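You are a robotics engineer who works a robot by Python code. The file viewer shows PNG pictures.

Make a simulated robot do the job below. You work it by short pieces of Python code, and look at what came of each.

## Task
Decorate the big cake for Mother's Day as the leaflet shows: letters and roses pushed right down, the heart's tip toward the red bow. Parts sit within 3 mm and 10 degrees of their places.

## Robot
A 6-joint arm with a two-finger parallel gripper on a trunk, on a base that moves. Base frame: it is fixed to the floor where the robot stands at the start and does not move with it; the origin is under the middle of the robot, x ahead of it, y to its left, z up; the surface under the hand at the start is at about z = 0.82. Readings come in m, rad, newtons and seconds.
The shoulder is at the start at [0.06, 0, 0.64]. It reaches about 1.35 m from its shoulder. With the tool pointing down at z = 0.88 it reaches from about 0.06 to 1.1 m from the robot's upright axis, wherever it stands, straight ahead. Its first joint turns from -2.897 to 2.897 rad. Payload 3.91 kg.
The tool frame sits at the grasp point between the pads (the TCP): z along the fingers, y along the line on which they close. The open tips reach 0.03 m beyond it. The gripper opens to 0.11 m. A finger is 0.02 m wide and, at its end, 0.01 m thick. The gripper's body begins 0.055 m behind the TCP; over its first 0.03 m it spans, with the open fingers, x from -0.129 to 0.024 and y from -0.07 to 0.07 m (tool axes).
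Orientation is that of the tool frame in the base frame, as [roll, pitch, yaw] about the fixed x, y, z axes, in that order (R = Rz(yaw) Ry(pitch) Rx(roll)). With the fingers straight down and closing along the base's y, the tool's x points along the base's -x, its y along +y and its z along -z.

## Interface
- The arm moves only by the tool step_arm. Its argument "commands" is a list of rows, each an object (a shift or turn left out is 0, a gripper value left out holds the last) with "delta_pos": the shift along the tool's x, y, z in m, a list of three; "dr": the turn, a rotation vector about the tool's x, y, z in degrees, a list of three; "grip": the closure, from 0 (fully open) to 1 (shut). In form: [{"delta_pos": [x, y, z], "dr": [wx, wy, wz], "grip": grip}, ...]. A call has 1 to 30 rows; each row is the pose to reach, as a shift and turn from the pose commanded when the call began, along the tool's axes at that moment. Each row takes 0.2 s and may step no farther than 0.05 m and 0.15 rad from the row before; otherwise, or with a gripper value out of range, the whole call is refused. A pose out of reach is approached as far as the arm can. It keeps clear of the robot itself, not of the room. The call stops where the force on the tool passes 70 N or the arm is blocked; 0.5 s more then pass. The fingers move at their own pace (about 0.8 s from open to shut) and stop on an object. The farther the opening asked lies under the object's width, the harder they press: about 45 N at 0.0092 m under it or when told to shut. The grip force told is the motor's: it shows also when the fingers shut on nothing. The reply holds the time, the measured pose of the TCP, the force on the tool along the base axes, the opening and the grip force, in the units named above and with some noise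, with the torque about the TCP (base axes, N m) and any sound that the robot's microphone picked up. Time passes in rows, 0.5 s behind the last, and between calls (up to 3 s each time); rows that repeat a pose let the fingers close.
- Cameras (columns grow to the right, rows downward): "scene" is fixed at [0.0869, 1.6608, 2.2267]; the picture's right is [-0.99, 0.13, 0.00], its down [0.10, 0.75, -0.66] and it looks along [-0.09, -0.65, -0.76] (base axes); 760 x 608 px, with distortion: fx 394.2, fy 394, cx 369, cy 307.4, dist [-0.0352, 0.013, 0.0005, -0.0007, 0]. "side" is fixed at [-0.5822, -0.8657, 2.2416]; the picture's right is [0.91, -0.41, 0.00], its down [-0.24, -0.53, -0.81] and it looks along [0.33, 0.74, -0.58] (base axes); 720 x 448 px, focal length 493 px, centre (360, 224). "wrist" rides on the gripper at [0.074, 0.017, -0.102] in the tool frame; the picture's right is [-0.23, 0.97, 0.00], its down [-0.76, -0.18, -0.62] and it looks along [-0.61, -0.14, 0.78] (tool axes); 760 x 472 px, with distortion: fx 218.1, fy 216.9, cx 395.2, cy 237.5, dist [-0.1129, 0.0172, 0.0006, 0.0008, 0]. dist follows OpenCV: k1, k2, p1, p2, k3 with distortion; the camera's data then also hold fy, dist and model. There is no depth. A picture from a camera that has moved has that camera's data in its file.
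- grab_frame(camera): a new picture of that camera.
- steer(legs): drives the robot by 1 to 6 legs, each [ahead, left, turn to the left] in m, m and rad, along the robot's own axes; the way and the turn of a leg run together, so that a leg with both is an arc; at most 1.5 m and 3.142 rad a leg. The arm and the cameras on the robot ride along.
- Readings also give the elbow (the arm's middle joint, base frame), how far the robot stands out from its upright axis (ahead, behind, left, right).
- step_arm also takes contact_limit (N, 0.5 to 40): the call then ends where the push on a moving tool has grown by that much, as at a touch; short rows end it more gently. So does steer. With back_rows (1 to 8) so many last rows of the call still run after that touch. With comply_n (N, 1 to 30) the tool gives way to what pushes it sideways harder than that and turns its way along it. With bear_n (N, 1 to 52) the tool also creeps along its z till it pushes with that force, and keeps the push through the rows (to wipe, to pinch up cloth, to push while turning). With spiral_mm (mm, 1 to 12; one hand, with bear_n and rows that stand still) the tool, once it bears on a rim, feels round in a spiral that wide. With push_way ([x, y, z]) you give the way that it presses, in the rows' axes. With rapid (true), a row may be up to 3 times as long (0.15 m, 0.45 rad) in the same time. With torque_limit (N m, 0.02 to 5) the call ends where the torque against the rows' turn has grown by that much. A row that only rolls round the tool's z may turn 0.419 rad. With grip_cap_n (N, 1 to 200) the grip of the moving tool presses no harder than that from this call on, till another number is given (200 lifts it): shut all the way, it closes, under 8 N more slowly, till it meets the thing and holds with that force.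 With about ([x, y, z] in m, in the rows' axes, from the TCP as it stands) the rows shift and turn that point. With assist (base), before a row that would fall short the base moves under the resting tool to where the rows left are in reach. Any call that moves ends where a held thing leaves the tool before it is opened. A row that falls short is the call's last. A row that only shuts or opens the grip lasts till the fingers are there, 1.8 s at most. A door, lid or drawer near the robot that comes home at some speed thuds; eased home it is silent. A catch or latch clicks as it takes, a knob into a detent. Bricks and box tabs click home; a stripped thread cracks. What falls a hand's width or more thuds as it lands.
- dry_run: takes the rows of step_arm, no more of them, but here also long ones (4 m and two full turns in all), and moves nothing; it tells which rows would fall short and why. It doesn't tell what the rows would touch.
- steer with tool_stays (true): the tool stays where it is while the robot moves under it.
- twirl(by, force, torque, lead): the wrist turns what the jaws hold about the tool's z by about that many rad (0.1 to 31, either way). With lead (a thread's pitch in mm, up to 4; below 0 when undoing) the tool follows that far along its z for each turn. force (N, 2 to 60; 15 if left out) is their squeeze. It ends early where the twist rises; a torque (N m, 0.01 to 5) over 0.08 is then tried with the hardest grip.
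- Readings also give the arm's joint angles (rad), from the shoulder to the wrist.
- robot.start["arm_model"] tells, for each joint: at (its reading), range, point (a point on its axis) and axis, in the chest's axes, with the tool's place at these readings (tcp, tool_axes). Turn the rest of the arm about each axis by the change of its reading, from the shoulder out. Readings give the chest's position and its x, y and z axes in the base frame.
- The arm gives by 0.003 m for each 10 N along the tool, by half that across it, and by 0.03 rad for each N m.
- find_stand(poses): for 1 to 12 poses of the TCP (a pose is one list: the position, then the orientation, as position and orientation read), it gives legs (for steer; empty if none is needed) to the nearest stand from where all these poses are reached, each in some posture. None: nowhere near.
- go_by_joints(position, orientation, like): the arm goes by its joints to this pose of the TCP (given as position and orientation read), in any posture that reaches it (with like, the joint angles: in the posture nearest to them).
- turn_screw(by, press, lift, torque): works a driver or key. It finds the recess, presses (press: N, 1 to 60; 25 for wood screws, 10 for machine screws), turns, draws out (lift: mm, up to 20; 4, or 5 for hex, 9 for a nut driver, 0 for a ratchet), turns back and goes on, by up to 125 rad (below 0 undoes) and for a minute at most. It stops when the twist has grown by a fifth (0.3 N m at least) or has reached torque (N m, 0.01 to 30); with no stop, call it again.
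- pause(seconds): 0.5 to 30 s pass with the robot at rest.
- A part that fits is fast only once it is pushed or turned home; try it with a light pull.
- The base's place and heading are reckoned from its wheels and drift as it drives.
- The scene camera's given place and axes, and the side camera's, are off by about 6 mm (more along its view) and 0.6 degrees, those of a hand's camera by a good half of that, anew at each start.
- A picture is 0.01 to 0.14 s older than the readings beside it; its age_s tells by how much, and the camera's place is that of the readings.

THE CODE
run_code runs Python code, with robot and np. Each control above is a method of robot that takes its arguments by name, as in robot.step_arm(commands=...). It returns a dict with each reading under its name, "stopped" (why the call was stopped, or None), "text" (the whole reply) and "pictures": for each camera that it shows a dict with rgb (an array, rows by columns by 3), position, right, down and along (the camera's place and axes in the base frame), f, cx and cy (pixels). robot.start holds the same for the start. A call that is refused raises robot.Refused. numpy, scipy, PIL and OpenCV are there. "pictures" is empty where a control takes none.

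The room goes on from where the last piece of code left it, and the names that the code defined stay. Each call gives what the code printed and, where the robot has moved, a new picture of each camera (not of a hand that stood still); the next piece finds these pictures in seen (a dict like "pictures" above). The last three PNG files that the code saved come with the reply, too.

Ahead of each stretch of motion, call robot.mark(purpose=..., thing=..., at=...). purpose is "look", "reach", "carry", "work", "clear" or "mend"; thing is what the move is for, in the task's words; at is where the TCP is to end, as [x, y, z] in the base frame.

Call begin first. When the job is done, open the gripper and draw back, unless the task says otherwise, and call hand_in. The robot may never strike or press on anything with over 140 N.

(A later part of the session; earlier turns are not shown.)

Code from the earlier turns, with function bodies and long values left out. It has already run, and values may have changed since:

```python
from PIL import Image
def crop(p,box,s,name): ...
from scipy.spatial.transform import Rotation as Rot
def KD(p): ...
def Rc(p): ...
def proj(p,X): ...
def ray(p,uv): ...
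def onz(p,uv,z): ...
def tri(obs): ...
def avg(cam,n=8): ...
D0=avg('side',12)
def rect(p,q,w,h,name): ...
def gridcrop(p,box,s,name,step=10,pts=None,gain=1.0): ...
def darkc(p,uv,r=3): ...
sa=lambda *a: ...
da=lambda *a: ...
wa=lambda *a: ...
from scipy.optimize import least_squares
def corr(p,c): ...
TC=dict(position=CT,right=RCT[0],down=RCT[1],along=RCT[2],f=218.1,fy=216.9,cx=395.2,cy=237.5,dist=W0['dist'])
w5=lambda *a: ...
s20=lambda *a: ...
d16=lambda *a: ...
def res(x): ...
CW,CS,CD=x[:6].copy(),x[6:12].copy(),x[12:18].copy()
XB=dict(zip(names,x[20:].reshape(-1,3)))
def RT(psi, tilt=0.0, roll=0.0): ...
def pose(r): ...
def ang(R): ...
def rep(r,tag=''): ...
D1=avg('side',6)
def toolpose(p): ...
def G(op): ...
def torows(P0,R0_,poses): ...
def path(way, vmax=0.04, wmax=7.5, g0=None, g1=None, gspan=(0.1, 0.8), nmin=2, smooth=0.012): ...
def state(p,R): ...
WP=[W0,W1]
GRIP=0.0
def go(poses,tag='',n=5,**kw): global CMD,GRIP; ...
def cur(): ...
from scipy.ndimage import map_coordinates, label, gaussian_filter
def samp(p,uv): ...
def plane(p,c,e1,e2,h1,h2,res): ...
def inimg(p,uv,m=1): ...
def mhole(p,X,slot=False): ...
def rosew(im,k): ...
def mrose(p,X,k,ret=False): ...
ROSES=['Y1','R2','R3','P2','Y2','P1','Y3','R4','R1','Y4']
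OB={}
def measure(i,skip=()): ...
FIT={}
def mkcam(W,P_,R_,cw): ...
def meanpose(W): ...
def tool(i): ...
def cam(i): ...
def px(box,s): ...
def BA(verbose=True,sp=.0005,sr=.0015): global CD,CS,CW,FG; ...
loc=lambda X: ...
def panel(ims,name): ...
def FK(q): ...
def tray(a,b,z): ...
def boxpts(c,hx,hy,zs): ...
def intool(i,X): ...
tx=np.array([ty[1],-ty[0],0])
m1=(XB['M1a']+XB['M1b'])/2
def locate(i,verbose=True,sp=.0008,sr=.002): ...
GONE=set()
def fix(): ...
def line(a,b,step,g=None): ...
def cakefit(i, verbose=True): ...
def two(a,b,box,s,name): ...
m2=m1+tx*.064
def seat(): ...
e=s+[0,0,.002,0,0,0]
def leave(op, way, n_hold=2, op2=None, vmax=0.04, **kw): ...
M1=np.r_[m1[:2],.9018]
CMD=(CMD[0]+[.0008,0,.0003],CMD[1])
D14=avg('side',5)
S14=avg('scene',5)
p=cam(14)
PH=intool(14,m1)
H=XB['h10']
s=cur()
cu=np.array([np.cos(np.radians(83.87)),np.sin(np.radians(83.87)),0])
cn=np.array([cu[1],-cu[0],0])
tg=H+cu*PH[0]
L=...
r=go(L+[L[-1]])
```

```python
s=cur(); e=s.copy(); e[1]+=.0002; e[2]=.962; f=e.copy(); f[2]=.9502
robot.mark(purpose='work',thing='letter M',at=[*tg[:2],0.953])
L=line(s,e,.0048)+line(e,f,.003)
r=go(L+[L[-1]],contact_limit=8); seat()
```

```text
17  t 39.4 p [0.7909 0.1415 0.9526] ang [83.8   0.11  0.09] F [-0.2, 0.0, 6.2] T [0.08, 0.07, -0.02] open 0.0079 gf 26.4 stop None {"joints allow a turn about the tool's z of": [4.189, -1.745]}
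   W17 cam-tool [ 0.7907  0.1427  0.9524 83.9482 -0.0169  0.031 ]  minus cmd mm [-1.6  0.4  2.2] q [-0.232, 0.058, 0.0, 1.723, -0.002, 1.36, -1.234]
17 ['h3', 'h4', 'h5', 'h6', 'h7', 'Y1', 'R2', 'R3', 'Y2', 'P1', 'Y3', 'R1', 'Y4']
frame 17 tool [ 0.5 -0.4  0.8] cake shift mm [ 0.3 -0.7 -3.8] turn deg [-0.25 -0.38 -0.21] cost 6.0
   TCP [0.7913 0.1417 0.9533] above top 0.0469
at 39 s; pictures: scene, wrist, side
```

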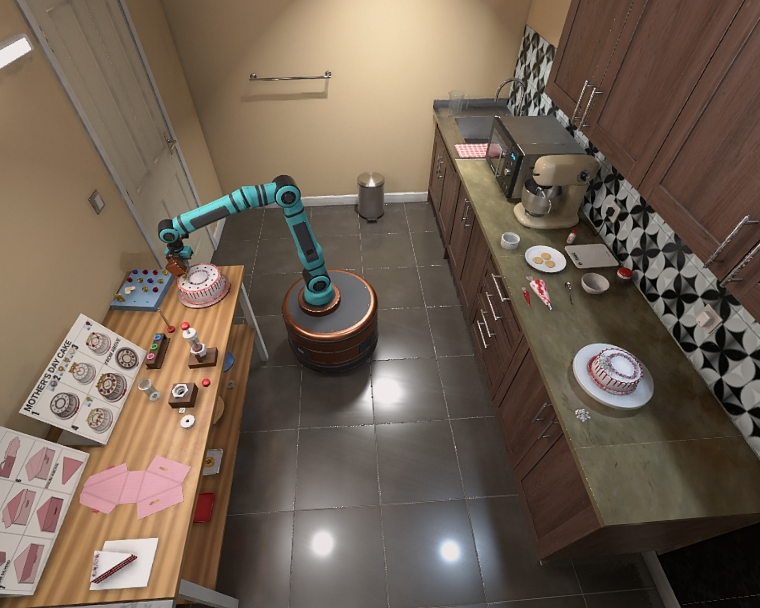

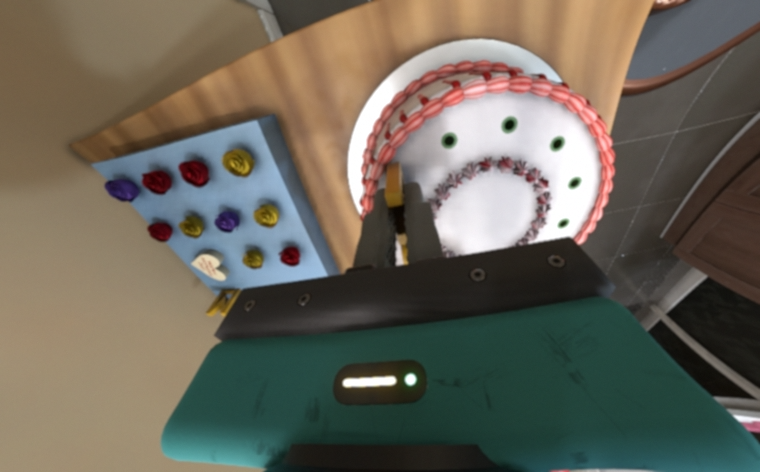

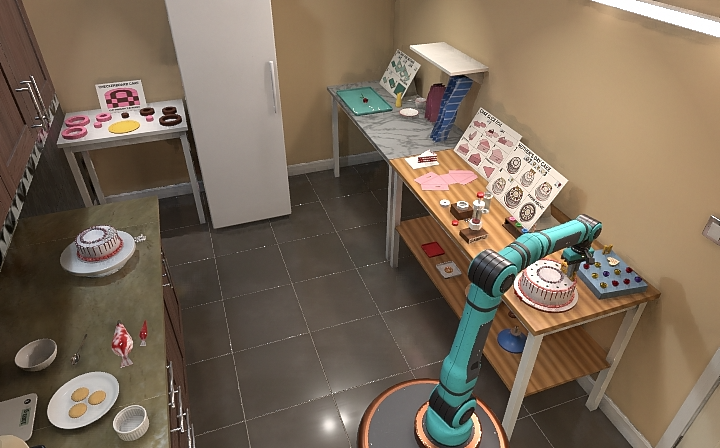

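```python
s=cur(); e=s.copy(); e[2]=.9585
L=line(s,e,.003)
r=go(L+[L[-1]]*2); seat()
```

```text
18  t 40.5 p [0.7913 0.1423 0.9596] ang [83.8   0.23  0.21] F [0.3, 1.1, -1.0] T [0.04, -0.01, -0.03] open 0.0078 gf 26.2 stop None {'mean force': [-0.34, 0.01, 0.01], "joints allow a turn about the tool's z of": [4.189, -1.745]}
   W18 cam-tool [ 0.791   0.1426  0.9596 83.8537  0.1008  0.1764]  minus cmd mm [-1.4  0.2  1.1] q [-0.232, 0.054, 0.0, 1.714, -0.003, 1.368, -1.232]
18 ['h3', 'h4', 'h5', 'h6', 'h7', 'Y1', 'R2', 'R3', 'Y2', 'P1', 'Y3', 'R1', 'Y4']
frame 18 tool [-0.  -0.3  0.3] cake shift mm [ 0.3 -0.4  0.1] turn deg [-0.28 -0.25 -0.27] cost 3.3
   TCP [0.7911 0.1421 0.9599] above top 0.0496
at 41 s; pictures: scene, wrist, side
```

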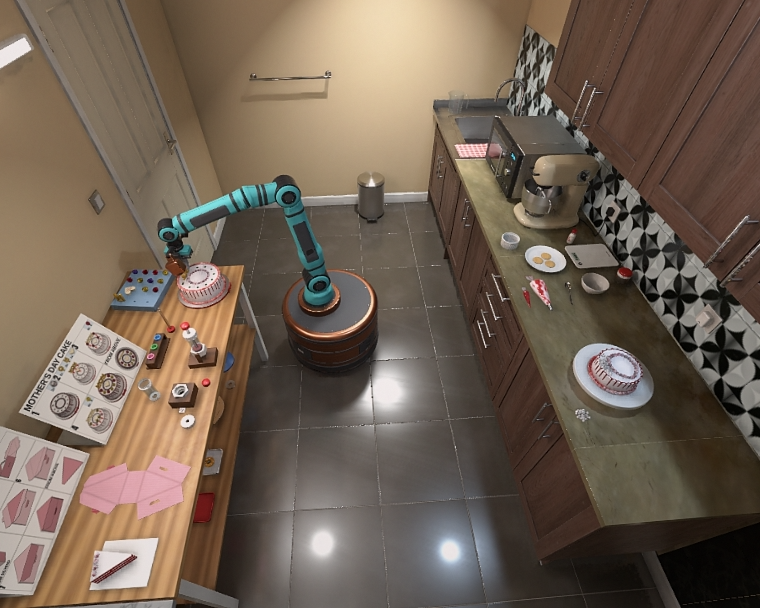

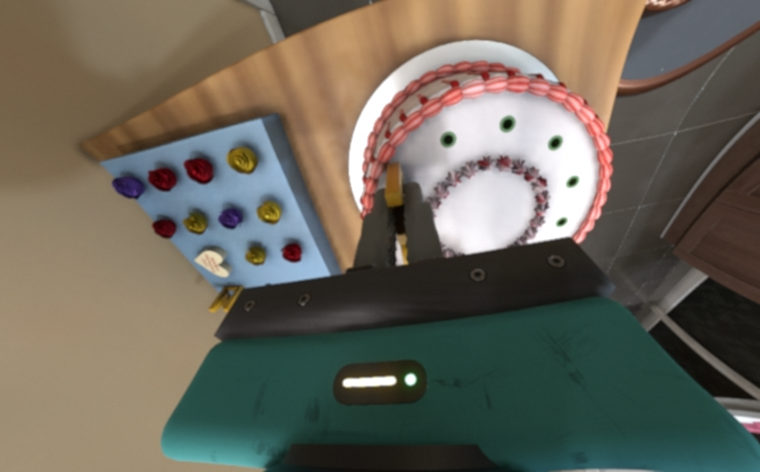

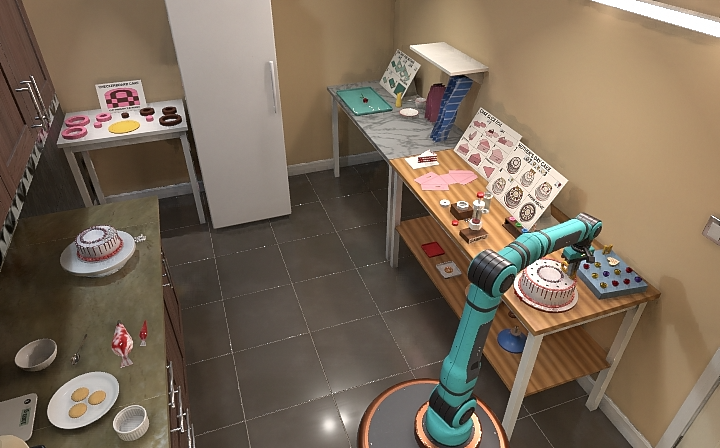

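```python
s=cur(); u=s.copy(); u[2]=.988; e=s.copy(); e[2]=.962; f=s.copy(); f[2]=.9488
robot.mark(purpose='mend',thing='letter M',at=[*tg[:2],0.953])
r=go(path([s,u],vmax=.015)); fix(); print(intool(-1,H))
L=line(u,e,.0048)+line(e,f,.003)
r=go(L+[L[-1]]*2,contact_limit=13); seat(); print(r['text'])
```

```text
19  t 42.1 p [0.7913 0.1423 0.9879] ang [83.8   0.23  0.21] F [0.9, -0.5, 0.4] T [0.01, -0.03, 0.03] open 0.0078 gf 26.3 stop None {"joints allow a turn about the tool's z of": [4.189, -1.745]}
   W19 cam-tool [ 0.7912  0.1432  0.988  83.9575  0.153   0.0107]  minus cmd mm [-1.1  0.9  0. ] q [-0.232, 0.051, 0.0, 1.665, -0.003, 1.422, -1.232]
19 ['h2', 'h3', 'h4', 'h5', 'h6', 'h7', 'Y1', 'R2', 'R3', 'Y2', 'P1', 'Y3', 'R1', 'Y4']
   fit 19 [ 0.8 -0.5  0.9] cost 14.6/34 [ 0.792   0.1423  0.9889 83.9162  0.2419  0.0609] minus cmd [-0.3 -0.   0.9]
[ 0.0003 -0.0003  0.0787]
20  t 45.2 p [0.7926 0.143  0.9497] ang [83.91  0.11  0.09] F [1.1, 0.0, 2.7] T [0.03, 0.02, 0.0] open 0.0078 gf 25.8 stop None {'mean force': [-1.47, -0.42, 6.6], "joints allow a turn about the tool's z of": [4.189, -1.745]}
   W20 cam-tool [ 0.7918  0.1412  0.9502 83.8531 -0.0325  0.0889]  minus cmd mm [-0.5 -1.1  1.4] q [-0.232, 0.058, 0.0, 1.728, -0.002, 1.353, -1.234]
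20 ['h5', 'h6', 'h7', 'Y1', 'R2', 'R3', 'Y2', 'P1', 'Y3', 'R1', 'Y4']
frame 20 tool [-0.1 -0.1  0.5] cake shift mm [ 1.1 -1.2 -6.6] turn deg [-1.47 -0.61 -0.51] cost 2.7
   TCP [0.7921 0.142  0.9504] above top 0.0469
clock: 45.2
position: [0.7926, 0.143, 0.9497]
orientation: [-3.14, -0.002, -1.677]
force: [1.1, 0.0, 2.7]
mean force: [-1.47, -0.42, 6.6]
torque: [0.03, 0.02, 0.0]
opening: 0.0078
grip_force: 25.8
joint angles: [-0.232, 0.058, 0.0, 1.728, -0.002, 1.353, -1.234]
elbow: [0.2588, 0.0174, 1.2267]
joints allow a turn about the tool's z of: [4.189, -1.745]
robot x, y, heading: [0.1204, -0.0022, -0.005]
stands out: [0.73, 0.305, 0.305, 0.305]
chest position: [0.1825, -0.0, 0.6392]
chest axes: [[1.0, -0.001, -0.003], [0.001, 1.0, -0.0005], [0.003, 0.0005, 1.0]]
at 45 s; pictures: scene, wrist, side
```

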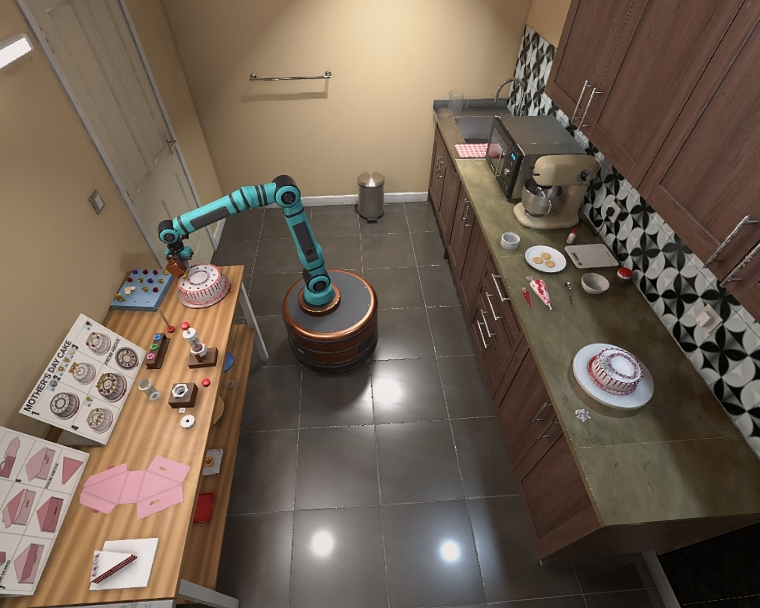

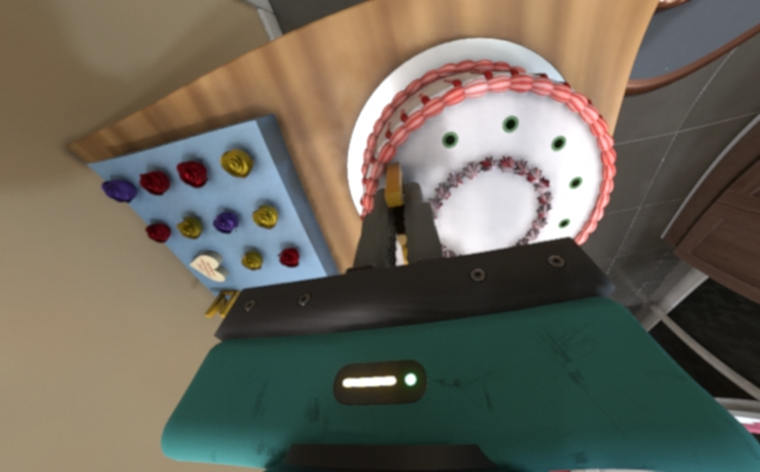

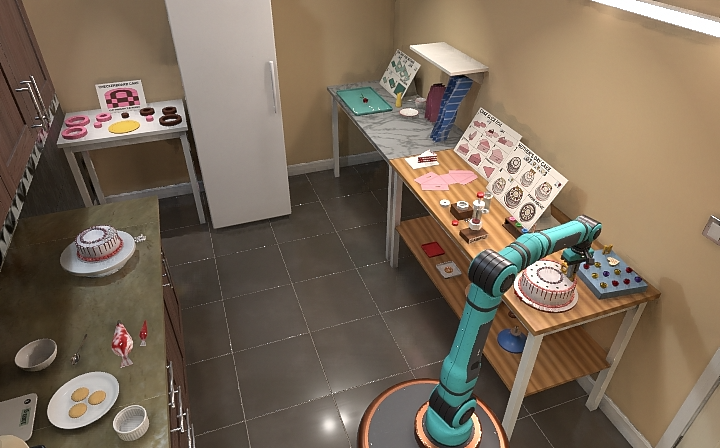

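```python
s=cur(); e=s.copy(); e[2]=.9562
robot.mark(purpose='work',thing='letter M',at=[*tg[:2],0.957])
L=line(s,e,.0019)
r=go(L+[L[-1]]*3); seat()
```

```text
21  t 46.8 p [0.7917 0.1441 0.9557] ang [83.8   0.23  0.21] F [-0.4, -0.1, -0.2] T [-0.02, 0.01, 0.01] open 0.0078 gf 26.4 stop None {'mean force': [0.0, -0.25, 0.29], "joints allow a turn about the tool's z of": [4.189, -1.745]}
   W21 cam-tool [ 0.7905  0.1432  0.9571 83.9369  0.2314  0.0918]  minus cmd mm [-1.9  0.8  0.9] q [-0.234, 0.056, 0.0, 1.717, -0.003, 1.365, -1.23]
21 ['h3', 'h4', 'h5', 'h6', 'h7', 'Y1', 'R2', 'R3', 'Y2', 'P1', 'Y3', 'R1', 'Y4']
frame 21 tool [ 0.3 -0.7  0.5] cake shift mm [ 0.2 -0.7  0.2] turn deg [-0.29 -0.35 -0.3 ] cost 5.5
   TCP [0.7914 0.143  0.9569] above top 0.0466
at 47 s; pictures: scene, wrist, side
```

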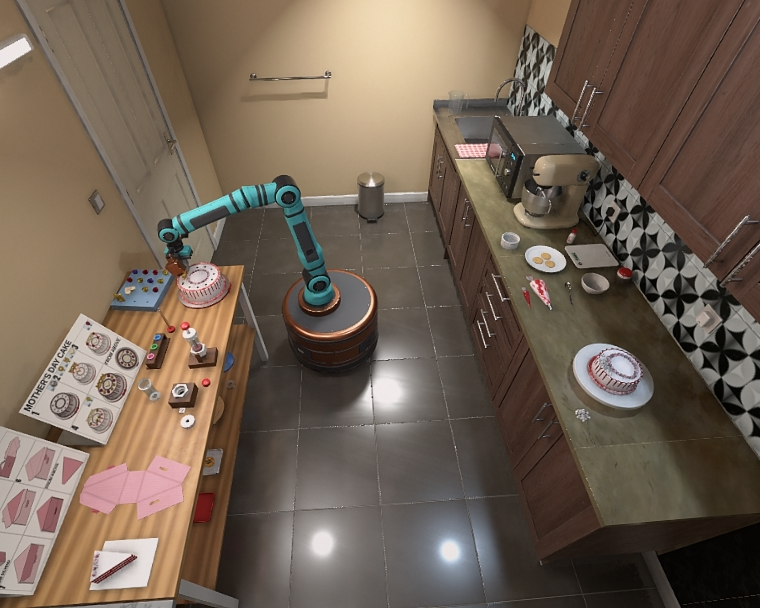

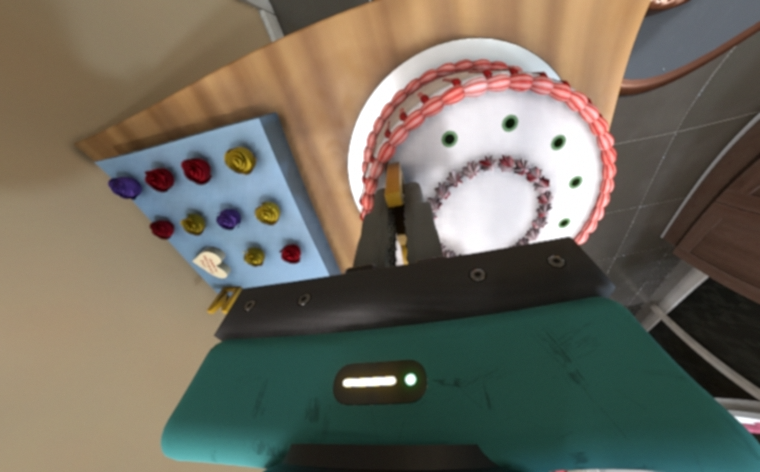

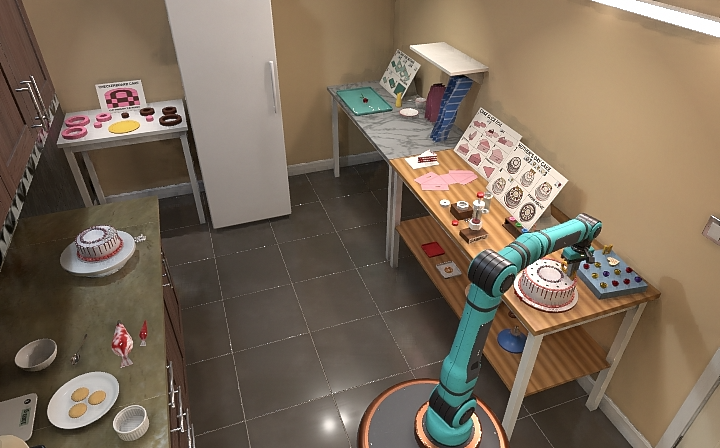

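```python
s=cur(); e=s+[0,0,.0009,0,0,0]
L=line(s,e,.001)
r=go(L+[L[-1]]*3); seat()
```

```text
22  t 47.7 p [0.7921 0.1436 0.957 ] ang [83.8   0.23  0.09] F [-0.6, 0.5, -0.8] T [0.01, -0.01, 0.01] open 0.0078 gf 26.0 stop None {'mean force': [-0.17, -0.1, -0.43], "joints allow a turn about the tool's z of": [4.189, -1.745]}
   W22 cam-tool [ 0.7919  0.1439  0.9571 83.9436  0.1997  0.088 ]  minus cmd mm [-0.5  1.6 -0. ] q [-0.234, 0.058, 0.0, 1.716, -0.003, 1.367, -1.232]
22 ['h3', 'h4', 'h5', 'h6', 'h7', 'Y1', 'R2', 'R3', 'Y2', 'P1', 'Y3', 'R1', 'Y4']
frame 22 tool [ 0.3 -1.1  0.6] cake shift mm [ 0.3 -0.5  0.7] turn deg [-0.27 -0.3  -0.31] cost 6.9
   TCP [0.7923 0.1427 0.9576] above top 0.0467
at 48 s; pictures: scene, wrist, side
```

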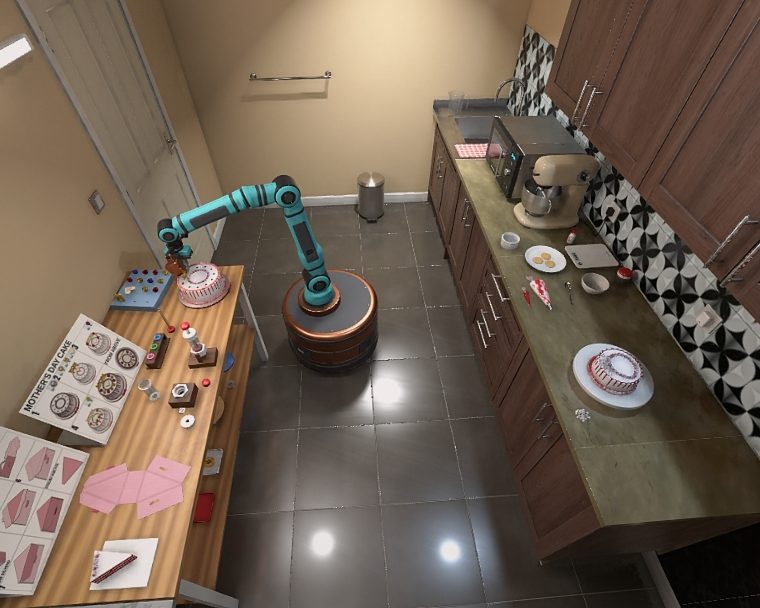

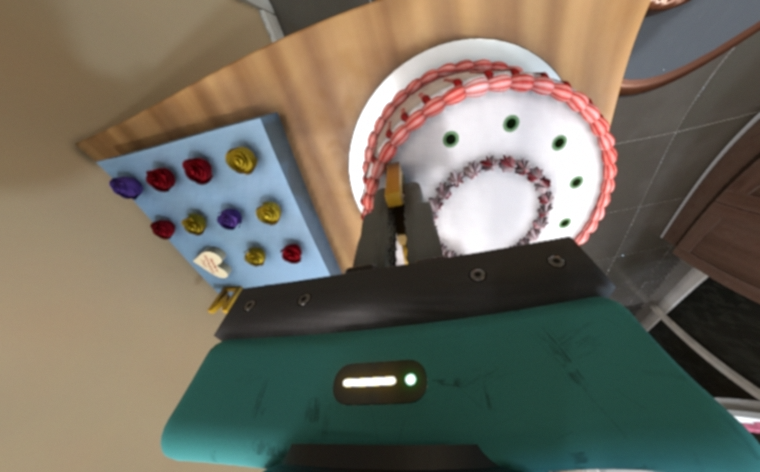

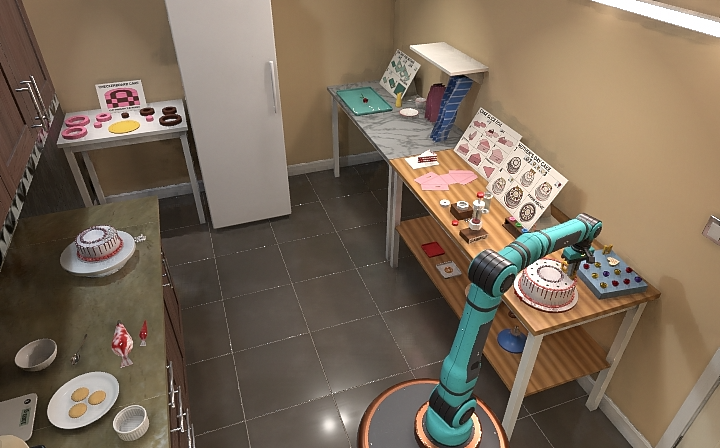

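```python
def relcake(i,dz=0,holes=range(8)):
    # tool pose against the top (holes only; orientation held near the reading), and against the tray (roses only)
    mp=meanpose(WP[i]); p=mkcam(WP[i],*mp,CW); t=corr(TC,CW); out=[]
    for grp in('h','r'):
        X=[];uv=[]
        if grp=='h':
            for j in holes:
                m=mhole(p,XB['h%d'%j]+[0,0,dz])
                if m is not None: X.append(XB['h%d'%j]); uv.append(m)
        else:
            for n in ROSES:
                m=mrose(p,XB[n],n[0]) if n not in GONE else None
                if m is not None: X.append(XB[n]); uv.append(m)
        out.append((np.array(X),np.array(uv)))
    def res(d):
        R_=Rot.from_rotvec(d[3:6]).as_matrix()@mp[1]; P_=mp[0]+d[:3]
        return np.r_[d[:6]/np.r_[[.002]*3,[.002]*3],d[6:8]/.0002,((proj(t,(out[0][0]+d[6:9]-P_)@R_)-out[0][1])/.15).ravel(),((proj(t,(out[1][0]-P_)@R_)-out[1][1])/.3).ravel()]
    d=least_squares(res,np.zeros(9),x_scale=.001).x; P_=mp[0]+d[:3]; R_=Rot.from_rotvec(d[3:6]).as_matrix()@mp[1]
    r=WP[i]['r']
    print(i,len(out[0][0]),'tool',np.round(P_*1e3,2),np.round(state(P_,R_)[3:],2),'top dz %.2f'%(d[8]*1e3),'above %.2f'%((P_[2]-.9102-d[8])*1e3),'cmd %.1f'%(WP[i]['cmd'][0][2]*1e3),r['force'],r.get('mean force'))
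for i,dz in [(8,0),(9,-.0045),(10,-.004),(11,-.001),(12,0),(13,0)]: relcake(i,dz,range(2,8))
for i,dz in [(16,0),(17,-.004),(18,0),(19,0),(20,-.0065),(21,0),(22,0)]: relcake(i,dz,range(3,8))
def strip(idx,box,s,name,gain=1):
    ims=[np.array(Image.fromarray(np.clip(WP[i]['rgb']*gain,0,255).astype(np.uint8)).crop(box).resize((int((box[2]-box[0])*s),int((box[3]-box[1])*s)),Image.BICUBIC)) for i in idx]
    a=np.concatenate(ims,1); a[::50]=a[::50]*.7; Image.fromarray(a).save(name)
strip([17,20,21],(400,30,500,150),5,'a.png')
strip([16,17,18,20,21,22],(380,150,410,255),8.5,'b.png',1.3)
strip([8,9,10,11,12,13],(380,150,410,255),8.5,'c.png',1.3)
```

```text
8 6 tool [796.71 183.3  976.42] [83.8  -0.15  0.13] top dz -0.00 above 66.22 cmd 975.0 [0.2, -0.1, 0.5] None
9 6 tool [796.34 183.56 954.97] [83.76 -0.03  0.22] top dz -4.38 above 49.15 cmd 949.0 [-0.2, -0.9, 10.4] None
10 6 tool [797.71 184.18 954.74] [83.78  0.02 -0.03] top dz -4.27 above 48.82 cmd 954.0 [-1.0, -0.5, 2.0] None
11 6 tool [796.55 184.34 958.  ] [83.76 -0.01  0.12] top dz -1.09 above 48.89 cmd 956.5 [0.3, 0.0, 0.3] [-0.11, -0.21, 1.04]
12 6 tool [797.37 184.12 959.54] [83.78  0.03  0.1 ] top dz -0.10 above 49.44 cmd 958.5 [1.3, 0.3, -0.4] [0.23, -0.43, -0.38]
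13 6 tool [797.38 184.88 959.4 ] [83.78  0.05  0.02] top dz 0.36 above 48.84 cmd 958.5 [0.2, 0.0, 0.0] [-0.08, 0.16, -0.02]
16 5 tool [792.22 142.12 995.19] [83.83  0.21  0.13] top dz -0.13 above 85.12 cmd 995.0 [-0.5, -0.4, -1.0] None
17 5 tool [791.55 141.62 953.37] [83.91  0.04  0.08] top dz -4.50 above 47.67 cmd 950.2 [-0.2, 0.0, 6.2] None
18 5 tool [791.21 141.84 959.82] [83.92  0.15  0.21] top dz -0.61 above 50.23 cmd 958.5 [0.3, 1.1, -1.0] [-0.34, 0.01, 0.01]
19 5 tool [791.95 142.04 988.29] [83.95  0.25  0.16] top dz -0.94 above 79.03 cmd 988.0 [0.9, -0.5, 0.4] None
20 5 tool [792.07 141.88 950.53] [83.96  0.05  0.11] top dz -6.96 above 47.29 cmd 948.8 [1.1, 0.0, 2.7] [-1.47, -0.42, 6.6]
21 5 tool [791.74 142.75 956.8 ] [83.94  0.23  0.17] top dz -0.73 above 47.33 cmd 956.2 [-0.4, -0.1, -0.2] [0.0, -0.25, 0.29]
22 5 tool [792.55 142.36 957.52] [83.95  0.22  0.13] top dz -0.09 above 47.41 cmd 957.1 [-0.6, 0.5, -0.8] [-0.17, -0.1, -0.43]
at 48 s; pictures: a.png, b.png, c.png
```

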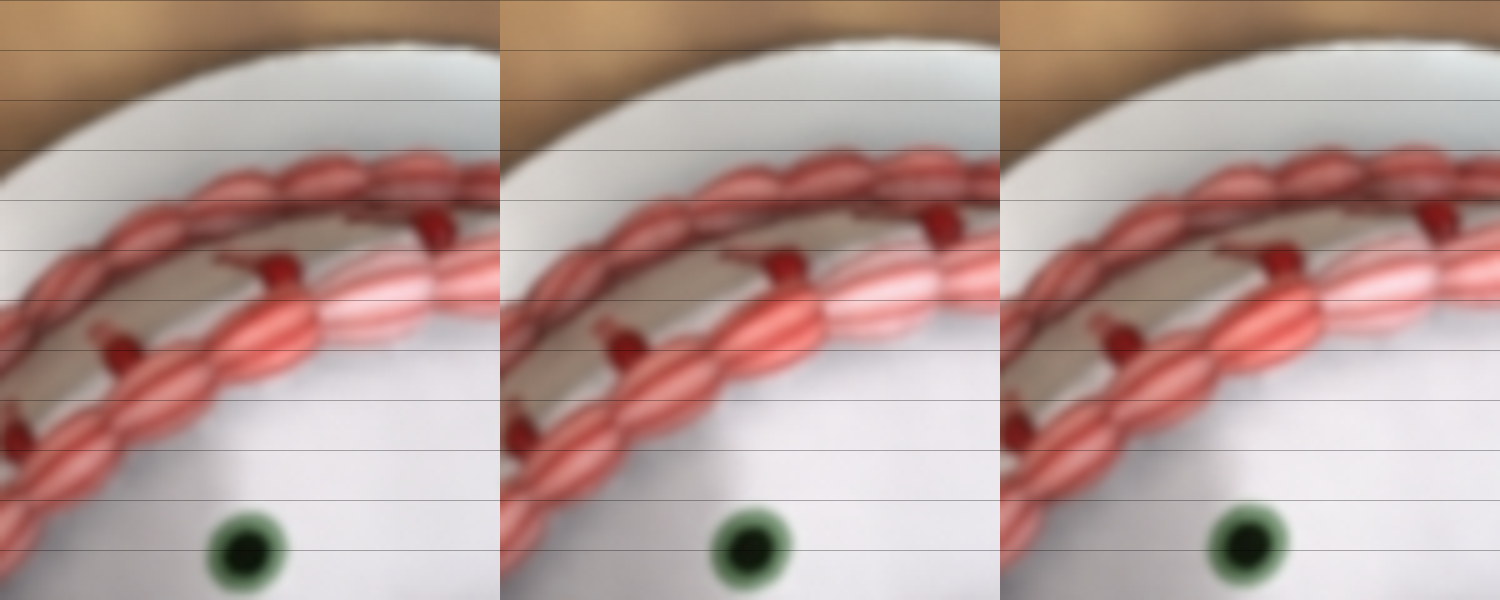

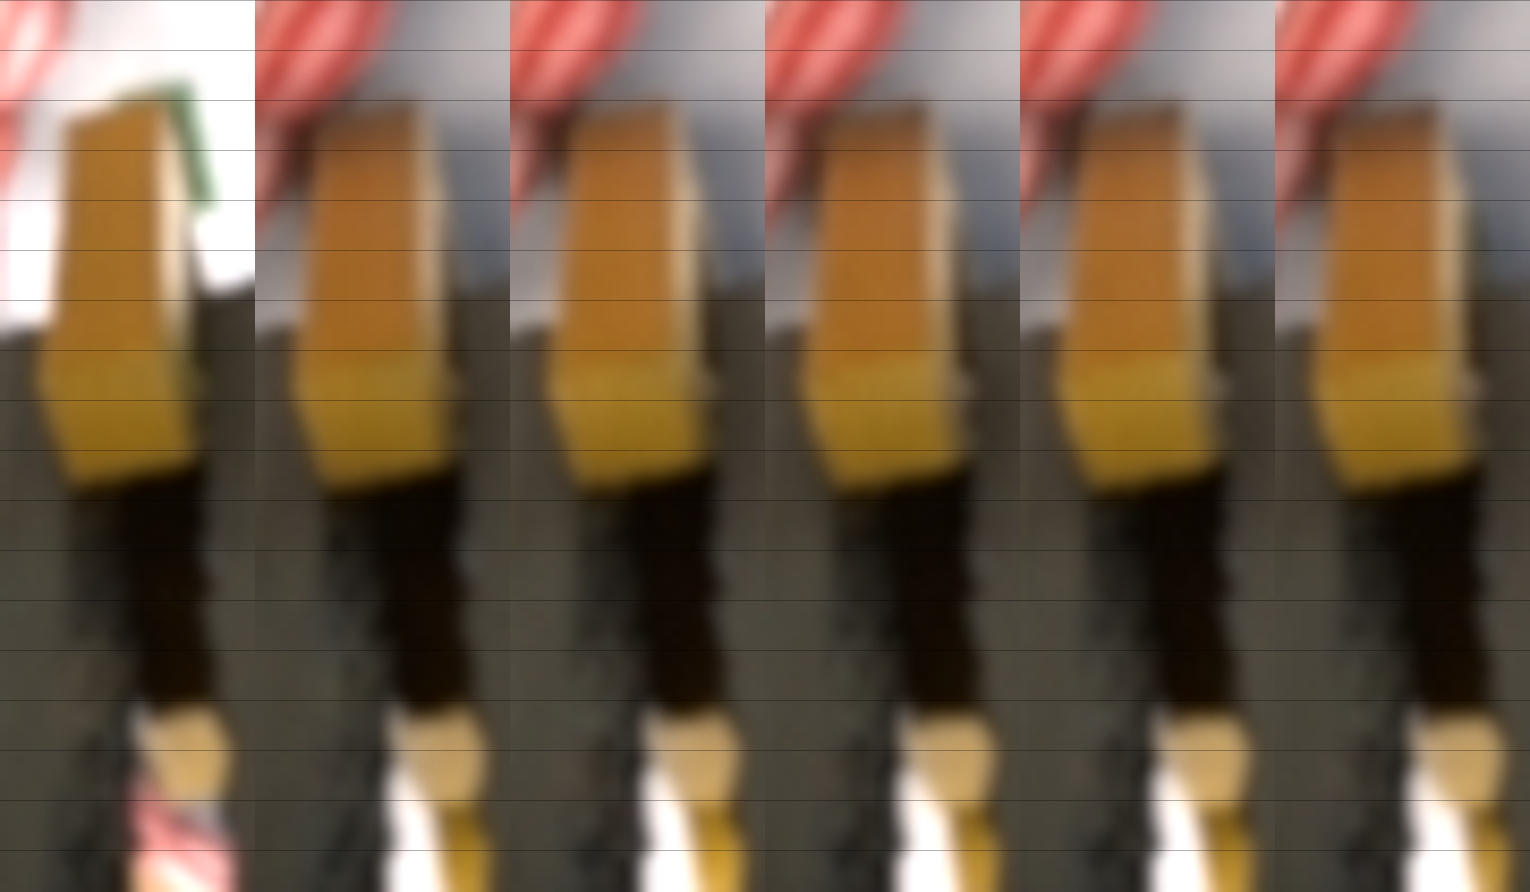

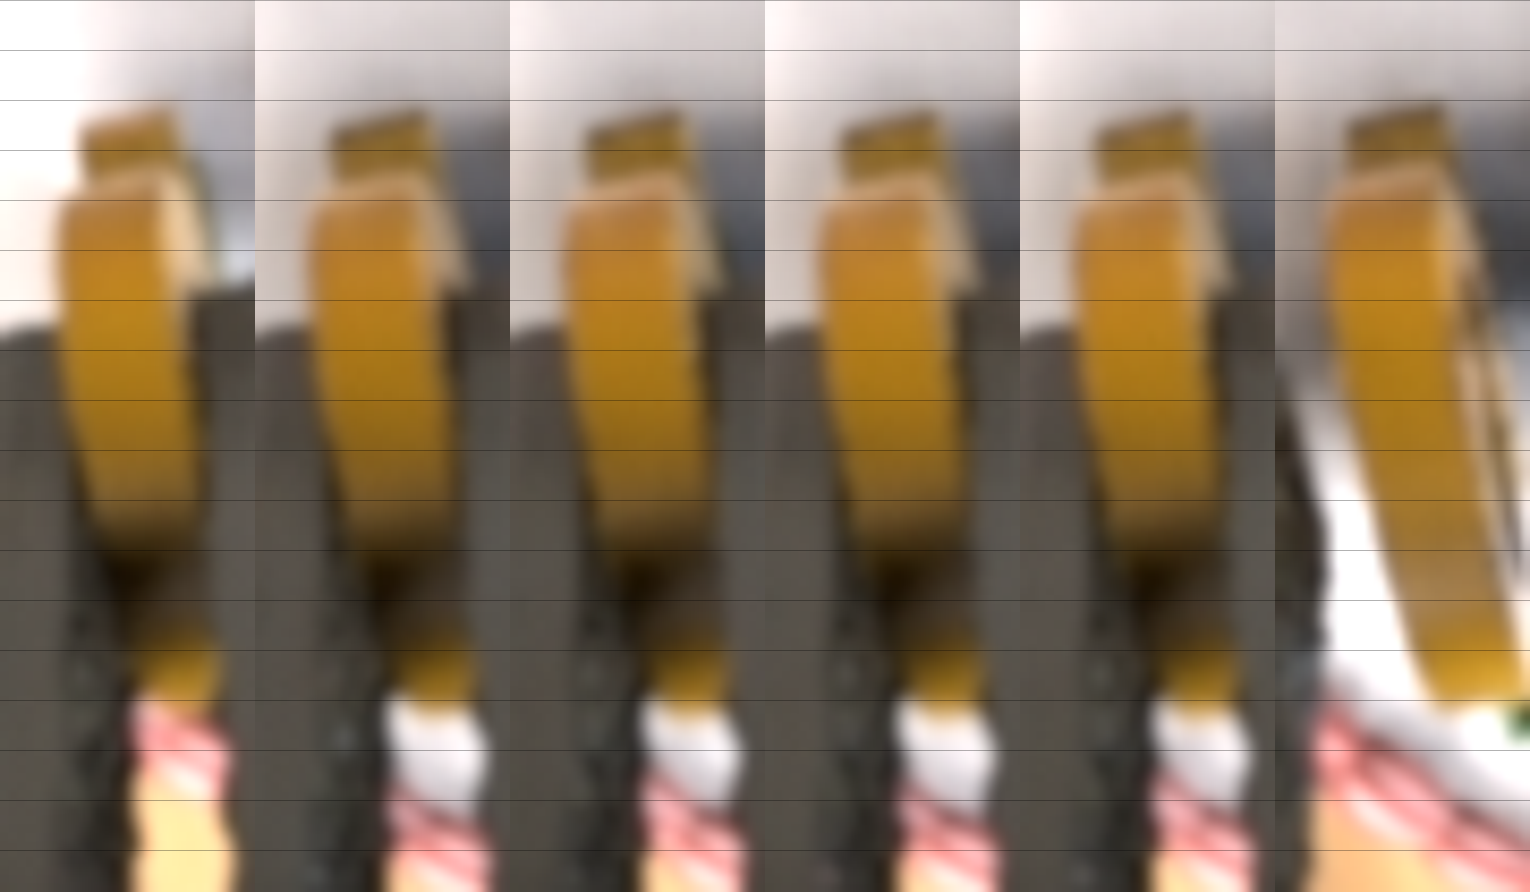

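```python
s=cur(); e=s+[0,0,.0011,0,0,0]
L=line(s,e,.0006)
r=go(L+[L[-1]]*3); relcake(len(WP)-1,0,range(3,8))
```

```text
23  t 48.8 p [0.7915 0.1426 0.9579] ang [83.8   0.23  0.21] F [0.1, -0.4, -0.4] T [-0.01, 0.0, -0.02] open 0.0078 gf 26.2 stop None {'mean force': [0.05, 0.23, -0.18], "joints allow a turn about the tool's z of": [4.189, -1.745]}
   W23 cam-tool [ 0.7923  0.1426  0.9583 83.9136  0.1716  0.0731]  minus cmd mm [-0.   0.2  0.1] q [-0.232, 0.056, 0.0, 1.716, -0.003, 1.367, -1.232]
23 5 tool [792.34 141.97 958.21] [83.95  0.21  0.17] top dz -0.14 above 48.15 cmd 958.2 [0.1, -0.4, -0.4] [0.05, 0.23, -0.18]
at 49 s; pictures: scene, wrist, side
```

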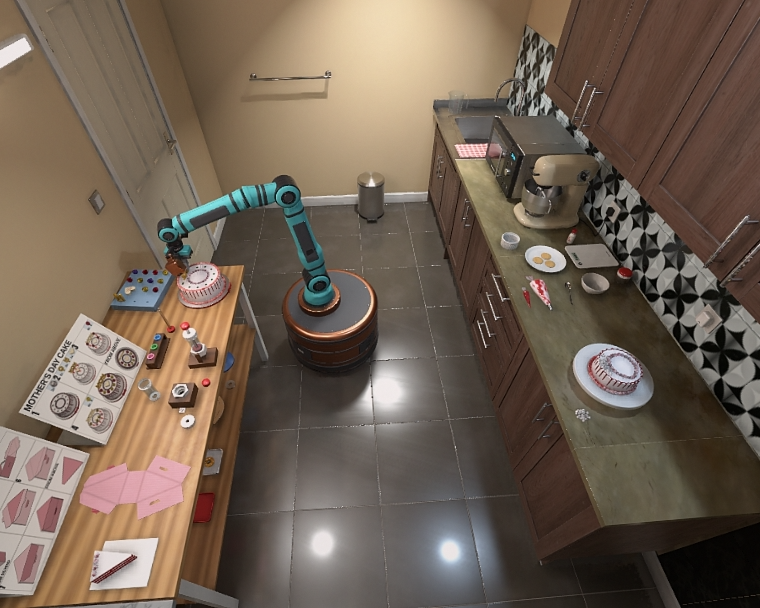

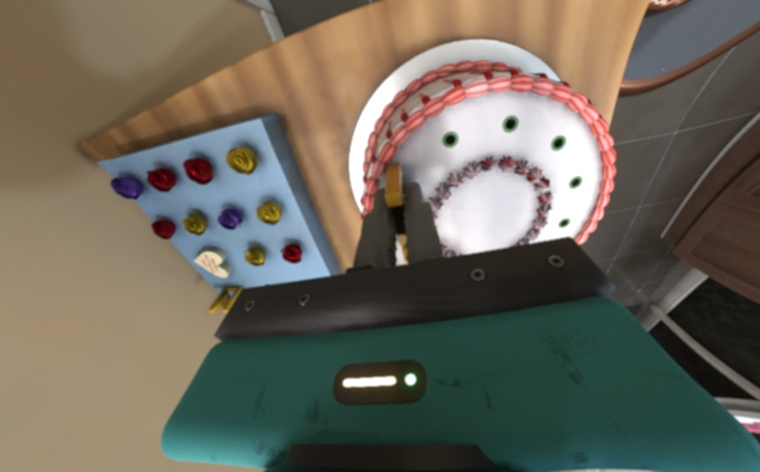

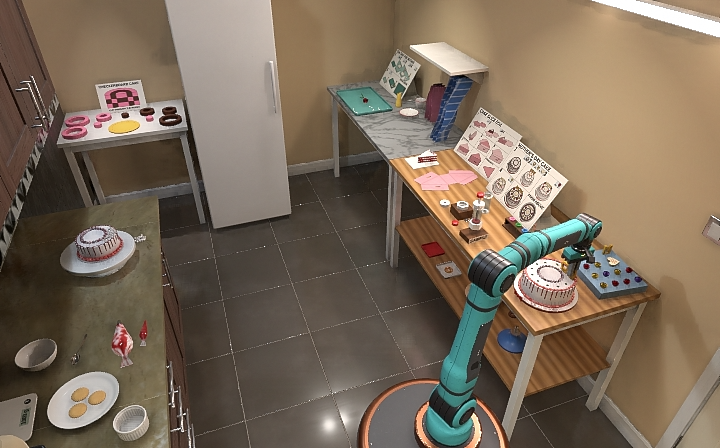

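```python
ob=[]
for i in(7,8,9,14,16,19):
    p=cam(i); X=m1-.064*tx; X[2]=.853; uv=darkc(p,proj(p,X),5); ob.append((p,uv))
print(tri(ob), m1-.064*tx)
def edge(p,a,b,n=60,ch=lambda im: im.sum(-1)):
    t=np.linspace(0,1,n); uv=np.array(a)[None]*(1-t[:,None])+np.array(b)[None]*t[:,None]
    v=ch(samp(p,uv)); g=np.abs(np.gradient(gaussian_filter(v,1.5))); w_=np.clip(g-.5*g.max(),0,None)
    return (uv*w_[:,None]).sum(0)/w_.sum()
t=corr(TC,CW)
for i in(16,19,22):
    W=WP[i]
    eb=edge(W,(391,158),(392,168),ch=lambda im: im[...,2]); et=edge(W,(393,188),(394,197),ch=lambda im: im[...,0]/im[...,1]); et2=edge(W,(394,201),(395.5,210)); ef=edge(W,(402,229),(403,238))
    print(i,eb,et,et2,ef)
    for z in(.002,.0033,.0045): print('  top z',z,[np.round(onz(t,e_,z)[0]*1e3,2) for e_ in(et,et2,ef)])
    print('  bottom',[(z,np.round(onz(t,eb,z)[0]*1e3,2)) for z in(.043,.045,.047,.049)])
D23=avg('side',8); S23=avg('scene',8)
def letterpts(Hc,z0,z1):
    return np.array([np.r_[(Hc+cu*a*.018+cn*b*.004)[:2],z] for a in(-1,1) for b in(-1,1) for z in(z0,z1)])
gridcrop(D23,(550,252,585,287),28,'a.png',5,pts=proj(corr(D0,CD),np.r_[letterpts(XB['h9'],.9102,.9542),letterpts(XB['h10'],.9102,.9542),[XB['h8'],XB['h7']]]))
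gridcrop(D1,(570,238,620,268),26,'b.png',5,pts=proj(corr(D0,CD),np.r_[boxpts(m1,.018,.004,[.8548,.8988]),boxpts(m1-.064*tx,.018,.004,[.8548,.8988]),[XB['R1']]]))
```

```text
(array([0.9805, 0.2675, 0.8542]), [array([-0.1,  0.1]), array([-0.,  0.]), array([ 0., -0.]), array([-0.,  0.]), array([ 0.2, -0. ]), array([-0.1, -0.1])]) [0.9809 0.2676 0.8988]
16 [391.4565 162.5645] [393.4248 191.8228] [394.7328 205.3967] [402.45 233.05]
  top z 0.002 [np.float64(18.86), np.float64(10.85), np.float64(-8.42)]
  top z 0.0033 [np.float64(18.22), np.float64(10.11), np.float64(-9.4)]
  top z 0.0045 [np.float64(17.64), np.float64(9.43), np.float64(-10.31)]
  bottom [(0.043, np.float64(20.25)), (0.045, np.float64(19.57)), (0.047, np.float64(18.89)), (0.049, np.float64(18.22))]
19 [391.4849 162.8494] [393.4431 191.988 ] [394.794 205.764] [402.5322 233.7896]
  top z 0.002 [np.float64(18.76), np.float64(10.62), np.float64(-8.97)]
  top z 0.0033 [np.float64(18.13), np.float64(9.88), np.float64(-9.96)]
  top z 0.0045 [np.float64(17.54), np.float64(9.2), np.float64(-10.88)]
  bottom [(0.043, np.float64(20.05)), (0.045, np.float64(19.37)), (0.047, np.float64(18.69)), (0.049, np.float64(18.02))]
22 [391.4926 162.926 ] [393.4091 191.6816] [394.8268 205.9606] [402.5531 233.9778]
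  top z 0.002 [np.float64(18.94), np.float64(10.5), np.float64(-9.11)]
  top z 0.0033 [np.float64(18.31), np.float64(9.76), np.float64(-10.1)]
  top z 0.0045 [np.float64(17.72), np.float64(9.07), np.float64(-11.02)]
  bottom [(0.043, np.float64(20.0)), (0.045, np.float64(19.32)), (0.047, np.float64(18.64)), (0.049, np.float64(17.96))]
at 49 s; pictures: a.png, b.png
```

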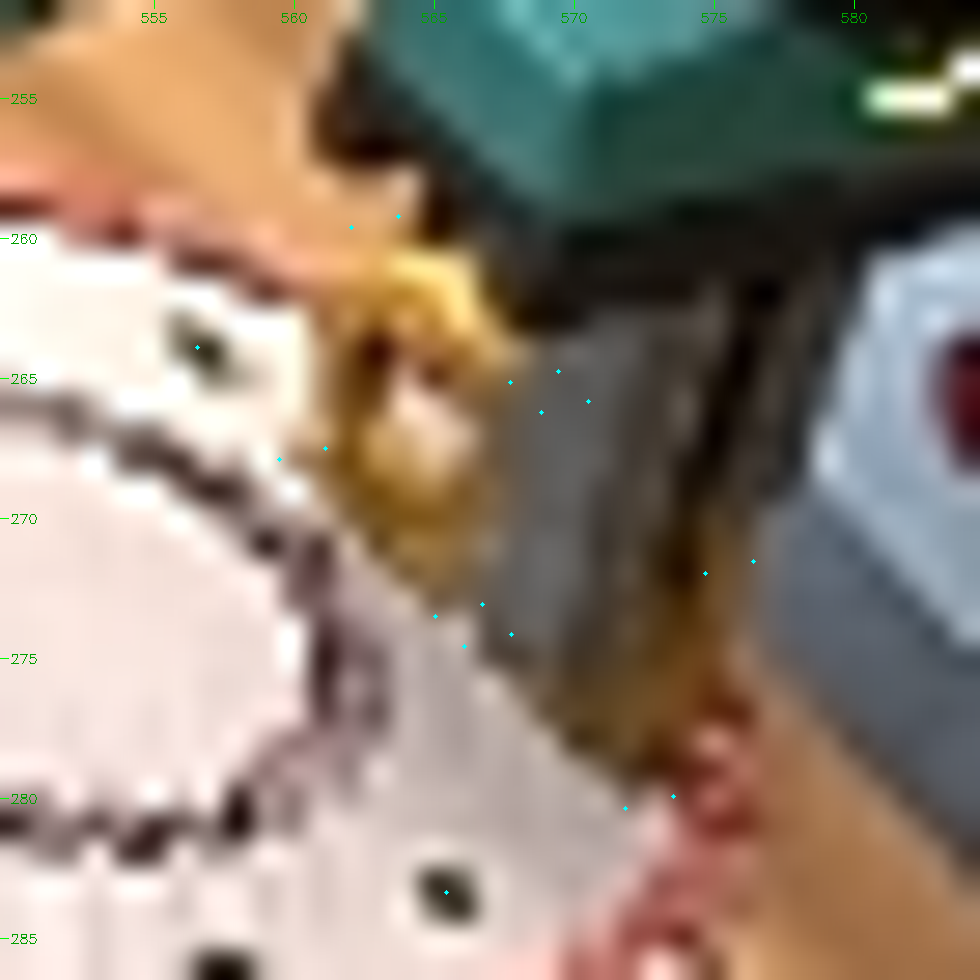

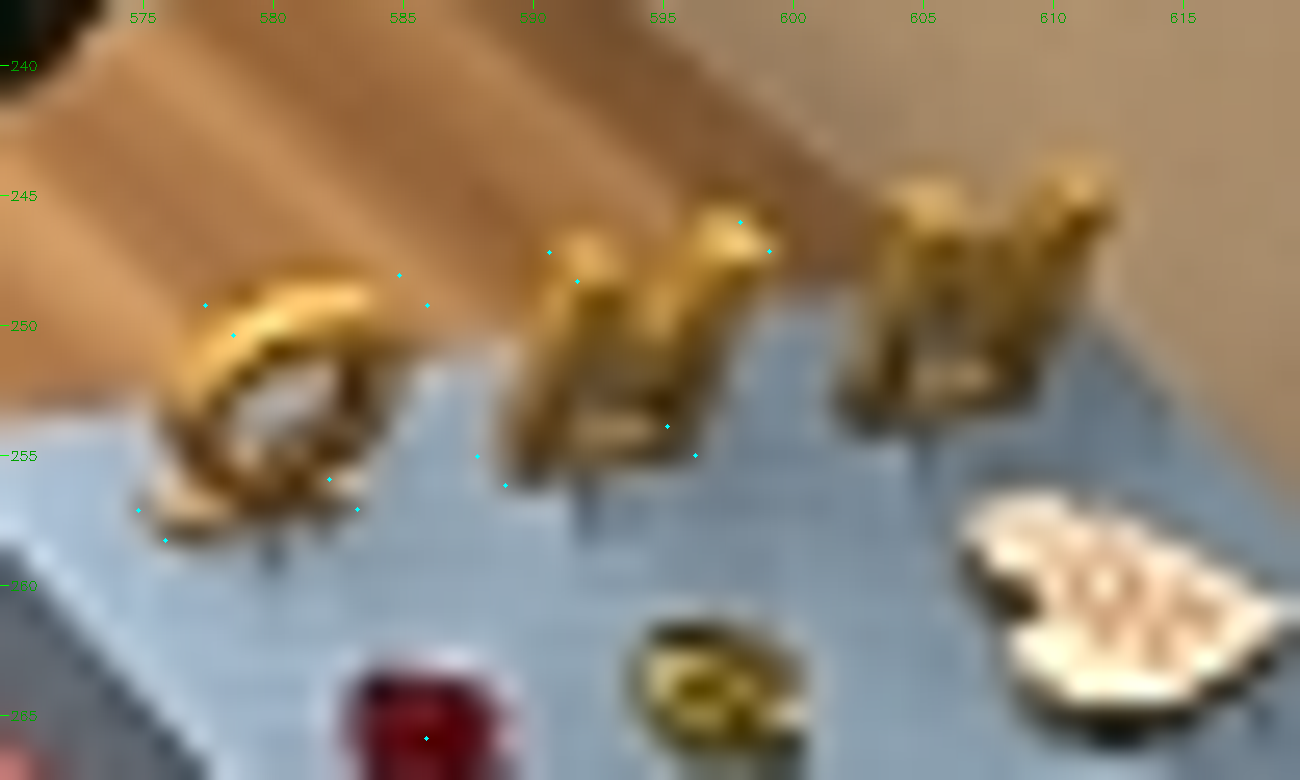

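```python
p=corr(D0,CD); d_=ray(p,np.array([626.3,226.5])); 
for y in(.21,.225): X=p['position']+d_*(y-p['position'][1])/d_[1]; print('camera box corner',X,intool(14,X))
s=cur(); e=s.copy(); e[2]=.9556
robot.mark(purpose='work',thing='letter M',at=[*tg[:2],0.956])
r=go(line(s,e,.0014)); relcake(len(WP)-1,0,range(3,8))
robot.mark(purpose='clear',thing='letter M',at=[s[0],s[1],1.0])
r=go([(CMD[0],CMD[1],G(.022))])
m2=m1+tx*.0642
Rg=RT(168.7,22); M2=np.r_[m2[:2],.8988-.018]-.021*Rg[:,2]; print(M2, M2+Rg@[.10,.02,-.115])
s=cur()
robot.mark(purpose='reach',thing='second letter M',at=M2.tolist())
L=path([s,[s[0],s[1],1.01,s[3],0,0],[M2[0]-.025,M2[1]-.005,.99,168.7,22,0],[M2[0],M2[1],.955,168.7,22,0],[*M2,168.7,22,0]],g0=GRIP,g1=G(.03),vmax=.035,smooth=.01)
print(len(L),robot.dry_run(commands=torows(*CMD,L))['text'])
def extent(L):
    pts=np.array([[.102,.03,-.12],[.102,0,-.12],[-.129,.045,-.055],[-.129,-.045,-.055],[-.129,.045,-.15],[-.129,-.045,-.15],[.03,.085,-.1],[.03,-.085,-.1],[-.03,.085,-.1],[-.03,-.085,-.1]])
    A=np.array([l[0]+pts@l[1].T for l in L]); wall=1.164+.073*A[...,1]-A[...,0]
    wr=np.array([l[0]-.205*l[1][:,2] for l in L])
    low=A[:,2:4]; nl=(np.abs(low[...,0]-.797)<.06)&(np.abs(low[...,1]-.184)<.11)
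    print('wall gap %.3f'%wall.min(),'wrist gap %.3f'%(1.164+.073*wr[:,1]-wr[:,0]-.065).min(),'box low z %.3f'%low[...,2].min(),'near letters',low[...,2][nl].min() if nl.any() else None)
extent(L)
r=go(L+[L[-1]]); fix(); print(intool(-1,m2),(m2-M2)@Rg)
gridcrop(WP[-1],(300,60,620,280),4.5,'a.png',20,gain=1.3,pts=proj(cam(-1),boxpts(m2,.018,.004,[.8548,.8988])))
gridcrop(avg('side',4),(520,190,670,310),9,'b.png',10)
```

```text
camera box corner [1.1306 0.21   1.0138] [ 0.0948  0.0269 -0.1113]
camera box corner [1.1546 0.225  0.9967] [ 0.1153  0.0073 -0.0942]
24  t 49.6 p [0.7923 0.1424 0.9562] ang [83.8   0.23  0.21] F [0.6, 0.1, 0.2] T [0.05, 0.02, -0.02] open 0.0078 gf 25.9 stop None {"joints allow a turn about the tool's z of": [4.189, -1.745]}
   W24 cam-tool [ 0.7921  0.1419  0.9553 83.8831  0.1996  0.1419]  minus cmd mm [-0.3 -0.4 -0.3] q [-0.232, 0.056, 0.0, 1.719, -0.003, 1.363, -1.234]
24 5 tool [792.09 141.7  955.66] [83.94  0.21  0.2 ] top dz -1.98 above 47.43 cmd 955.6 [0.6, 0.1, 0.2] None
25  t 50.5 p [0.7922 0.1427 0.956 ] ang [83.8   0.23  0.09] F [0.2, -0.4, 0.0] T [-0.01, -0.06, -0.01] open 0.0219 gf 0.0 stop None {'mean force': [0.02, 0.1, 0.08], "joints allow a turn about the tool's z of": [4.189, -1.745]}
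   W25 cam-tool [ 0.7919  0.1422  0.9555 83.8901  0.2434  0.0793]  minus cmd mm [-0.4 -0.1 -0.1] q [-0.232, 0.056, 0.0, 1.719, -0.003, 1.365, -1.232]
[1.0989 0.2439 0.9003] [1.1436 0.2146 1.0444]
19 every row is in reach
wall gap 0.034 wrist gap 0.094 box low z 0.903 near letters 1.015481035101318
26  t 54.6 p [1.0985 0.243  0.9009] ang [168.66  22.17  -0.15] F [-0.6, 0.2, -0.7] T [-0.04, 0.0, 0.02] open 0.0307 gf 0.0 stop None {"joints allow a turn about the tool's z of": [5.585, -0.349]}
   W26 cam-tool [  1.0978   0.2426   0.9002 168.4504  22.1926  -0.1339]  minus cmd mm [-1.1 -1.3 -0. ] q [-0.3, 0.504, 0.0, 1.223, -0.211, 1.075, -2.574]
26 ['Y3', 'R4']
   fit 26 [-1.6  0.7  0.1] cost 2.8/10 [  1.0966   0.2435   0.9007 168.4731  22.1783  -0.1422] minus cmd [-2.3 -0.4  0.4]
[ 0.0086 -0.0009  0.0055] [ 0.0067 -0.      0.0043]
at 55 s; pictures: scene, wrist, side, a.png, b.png
```

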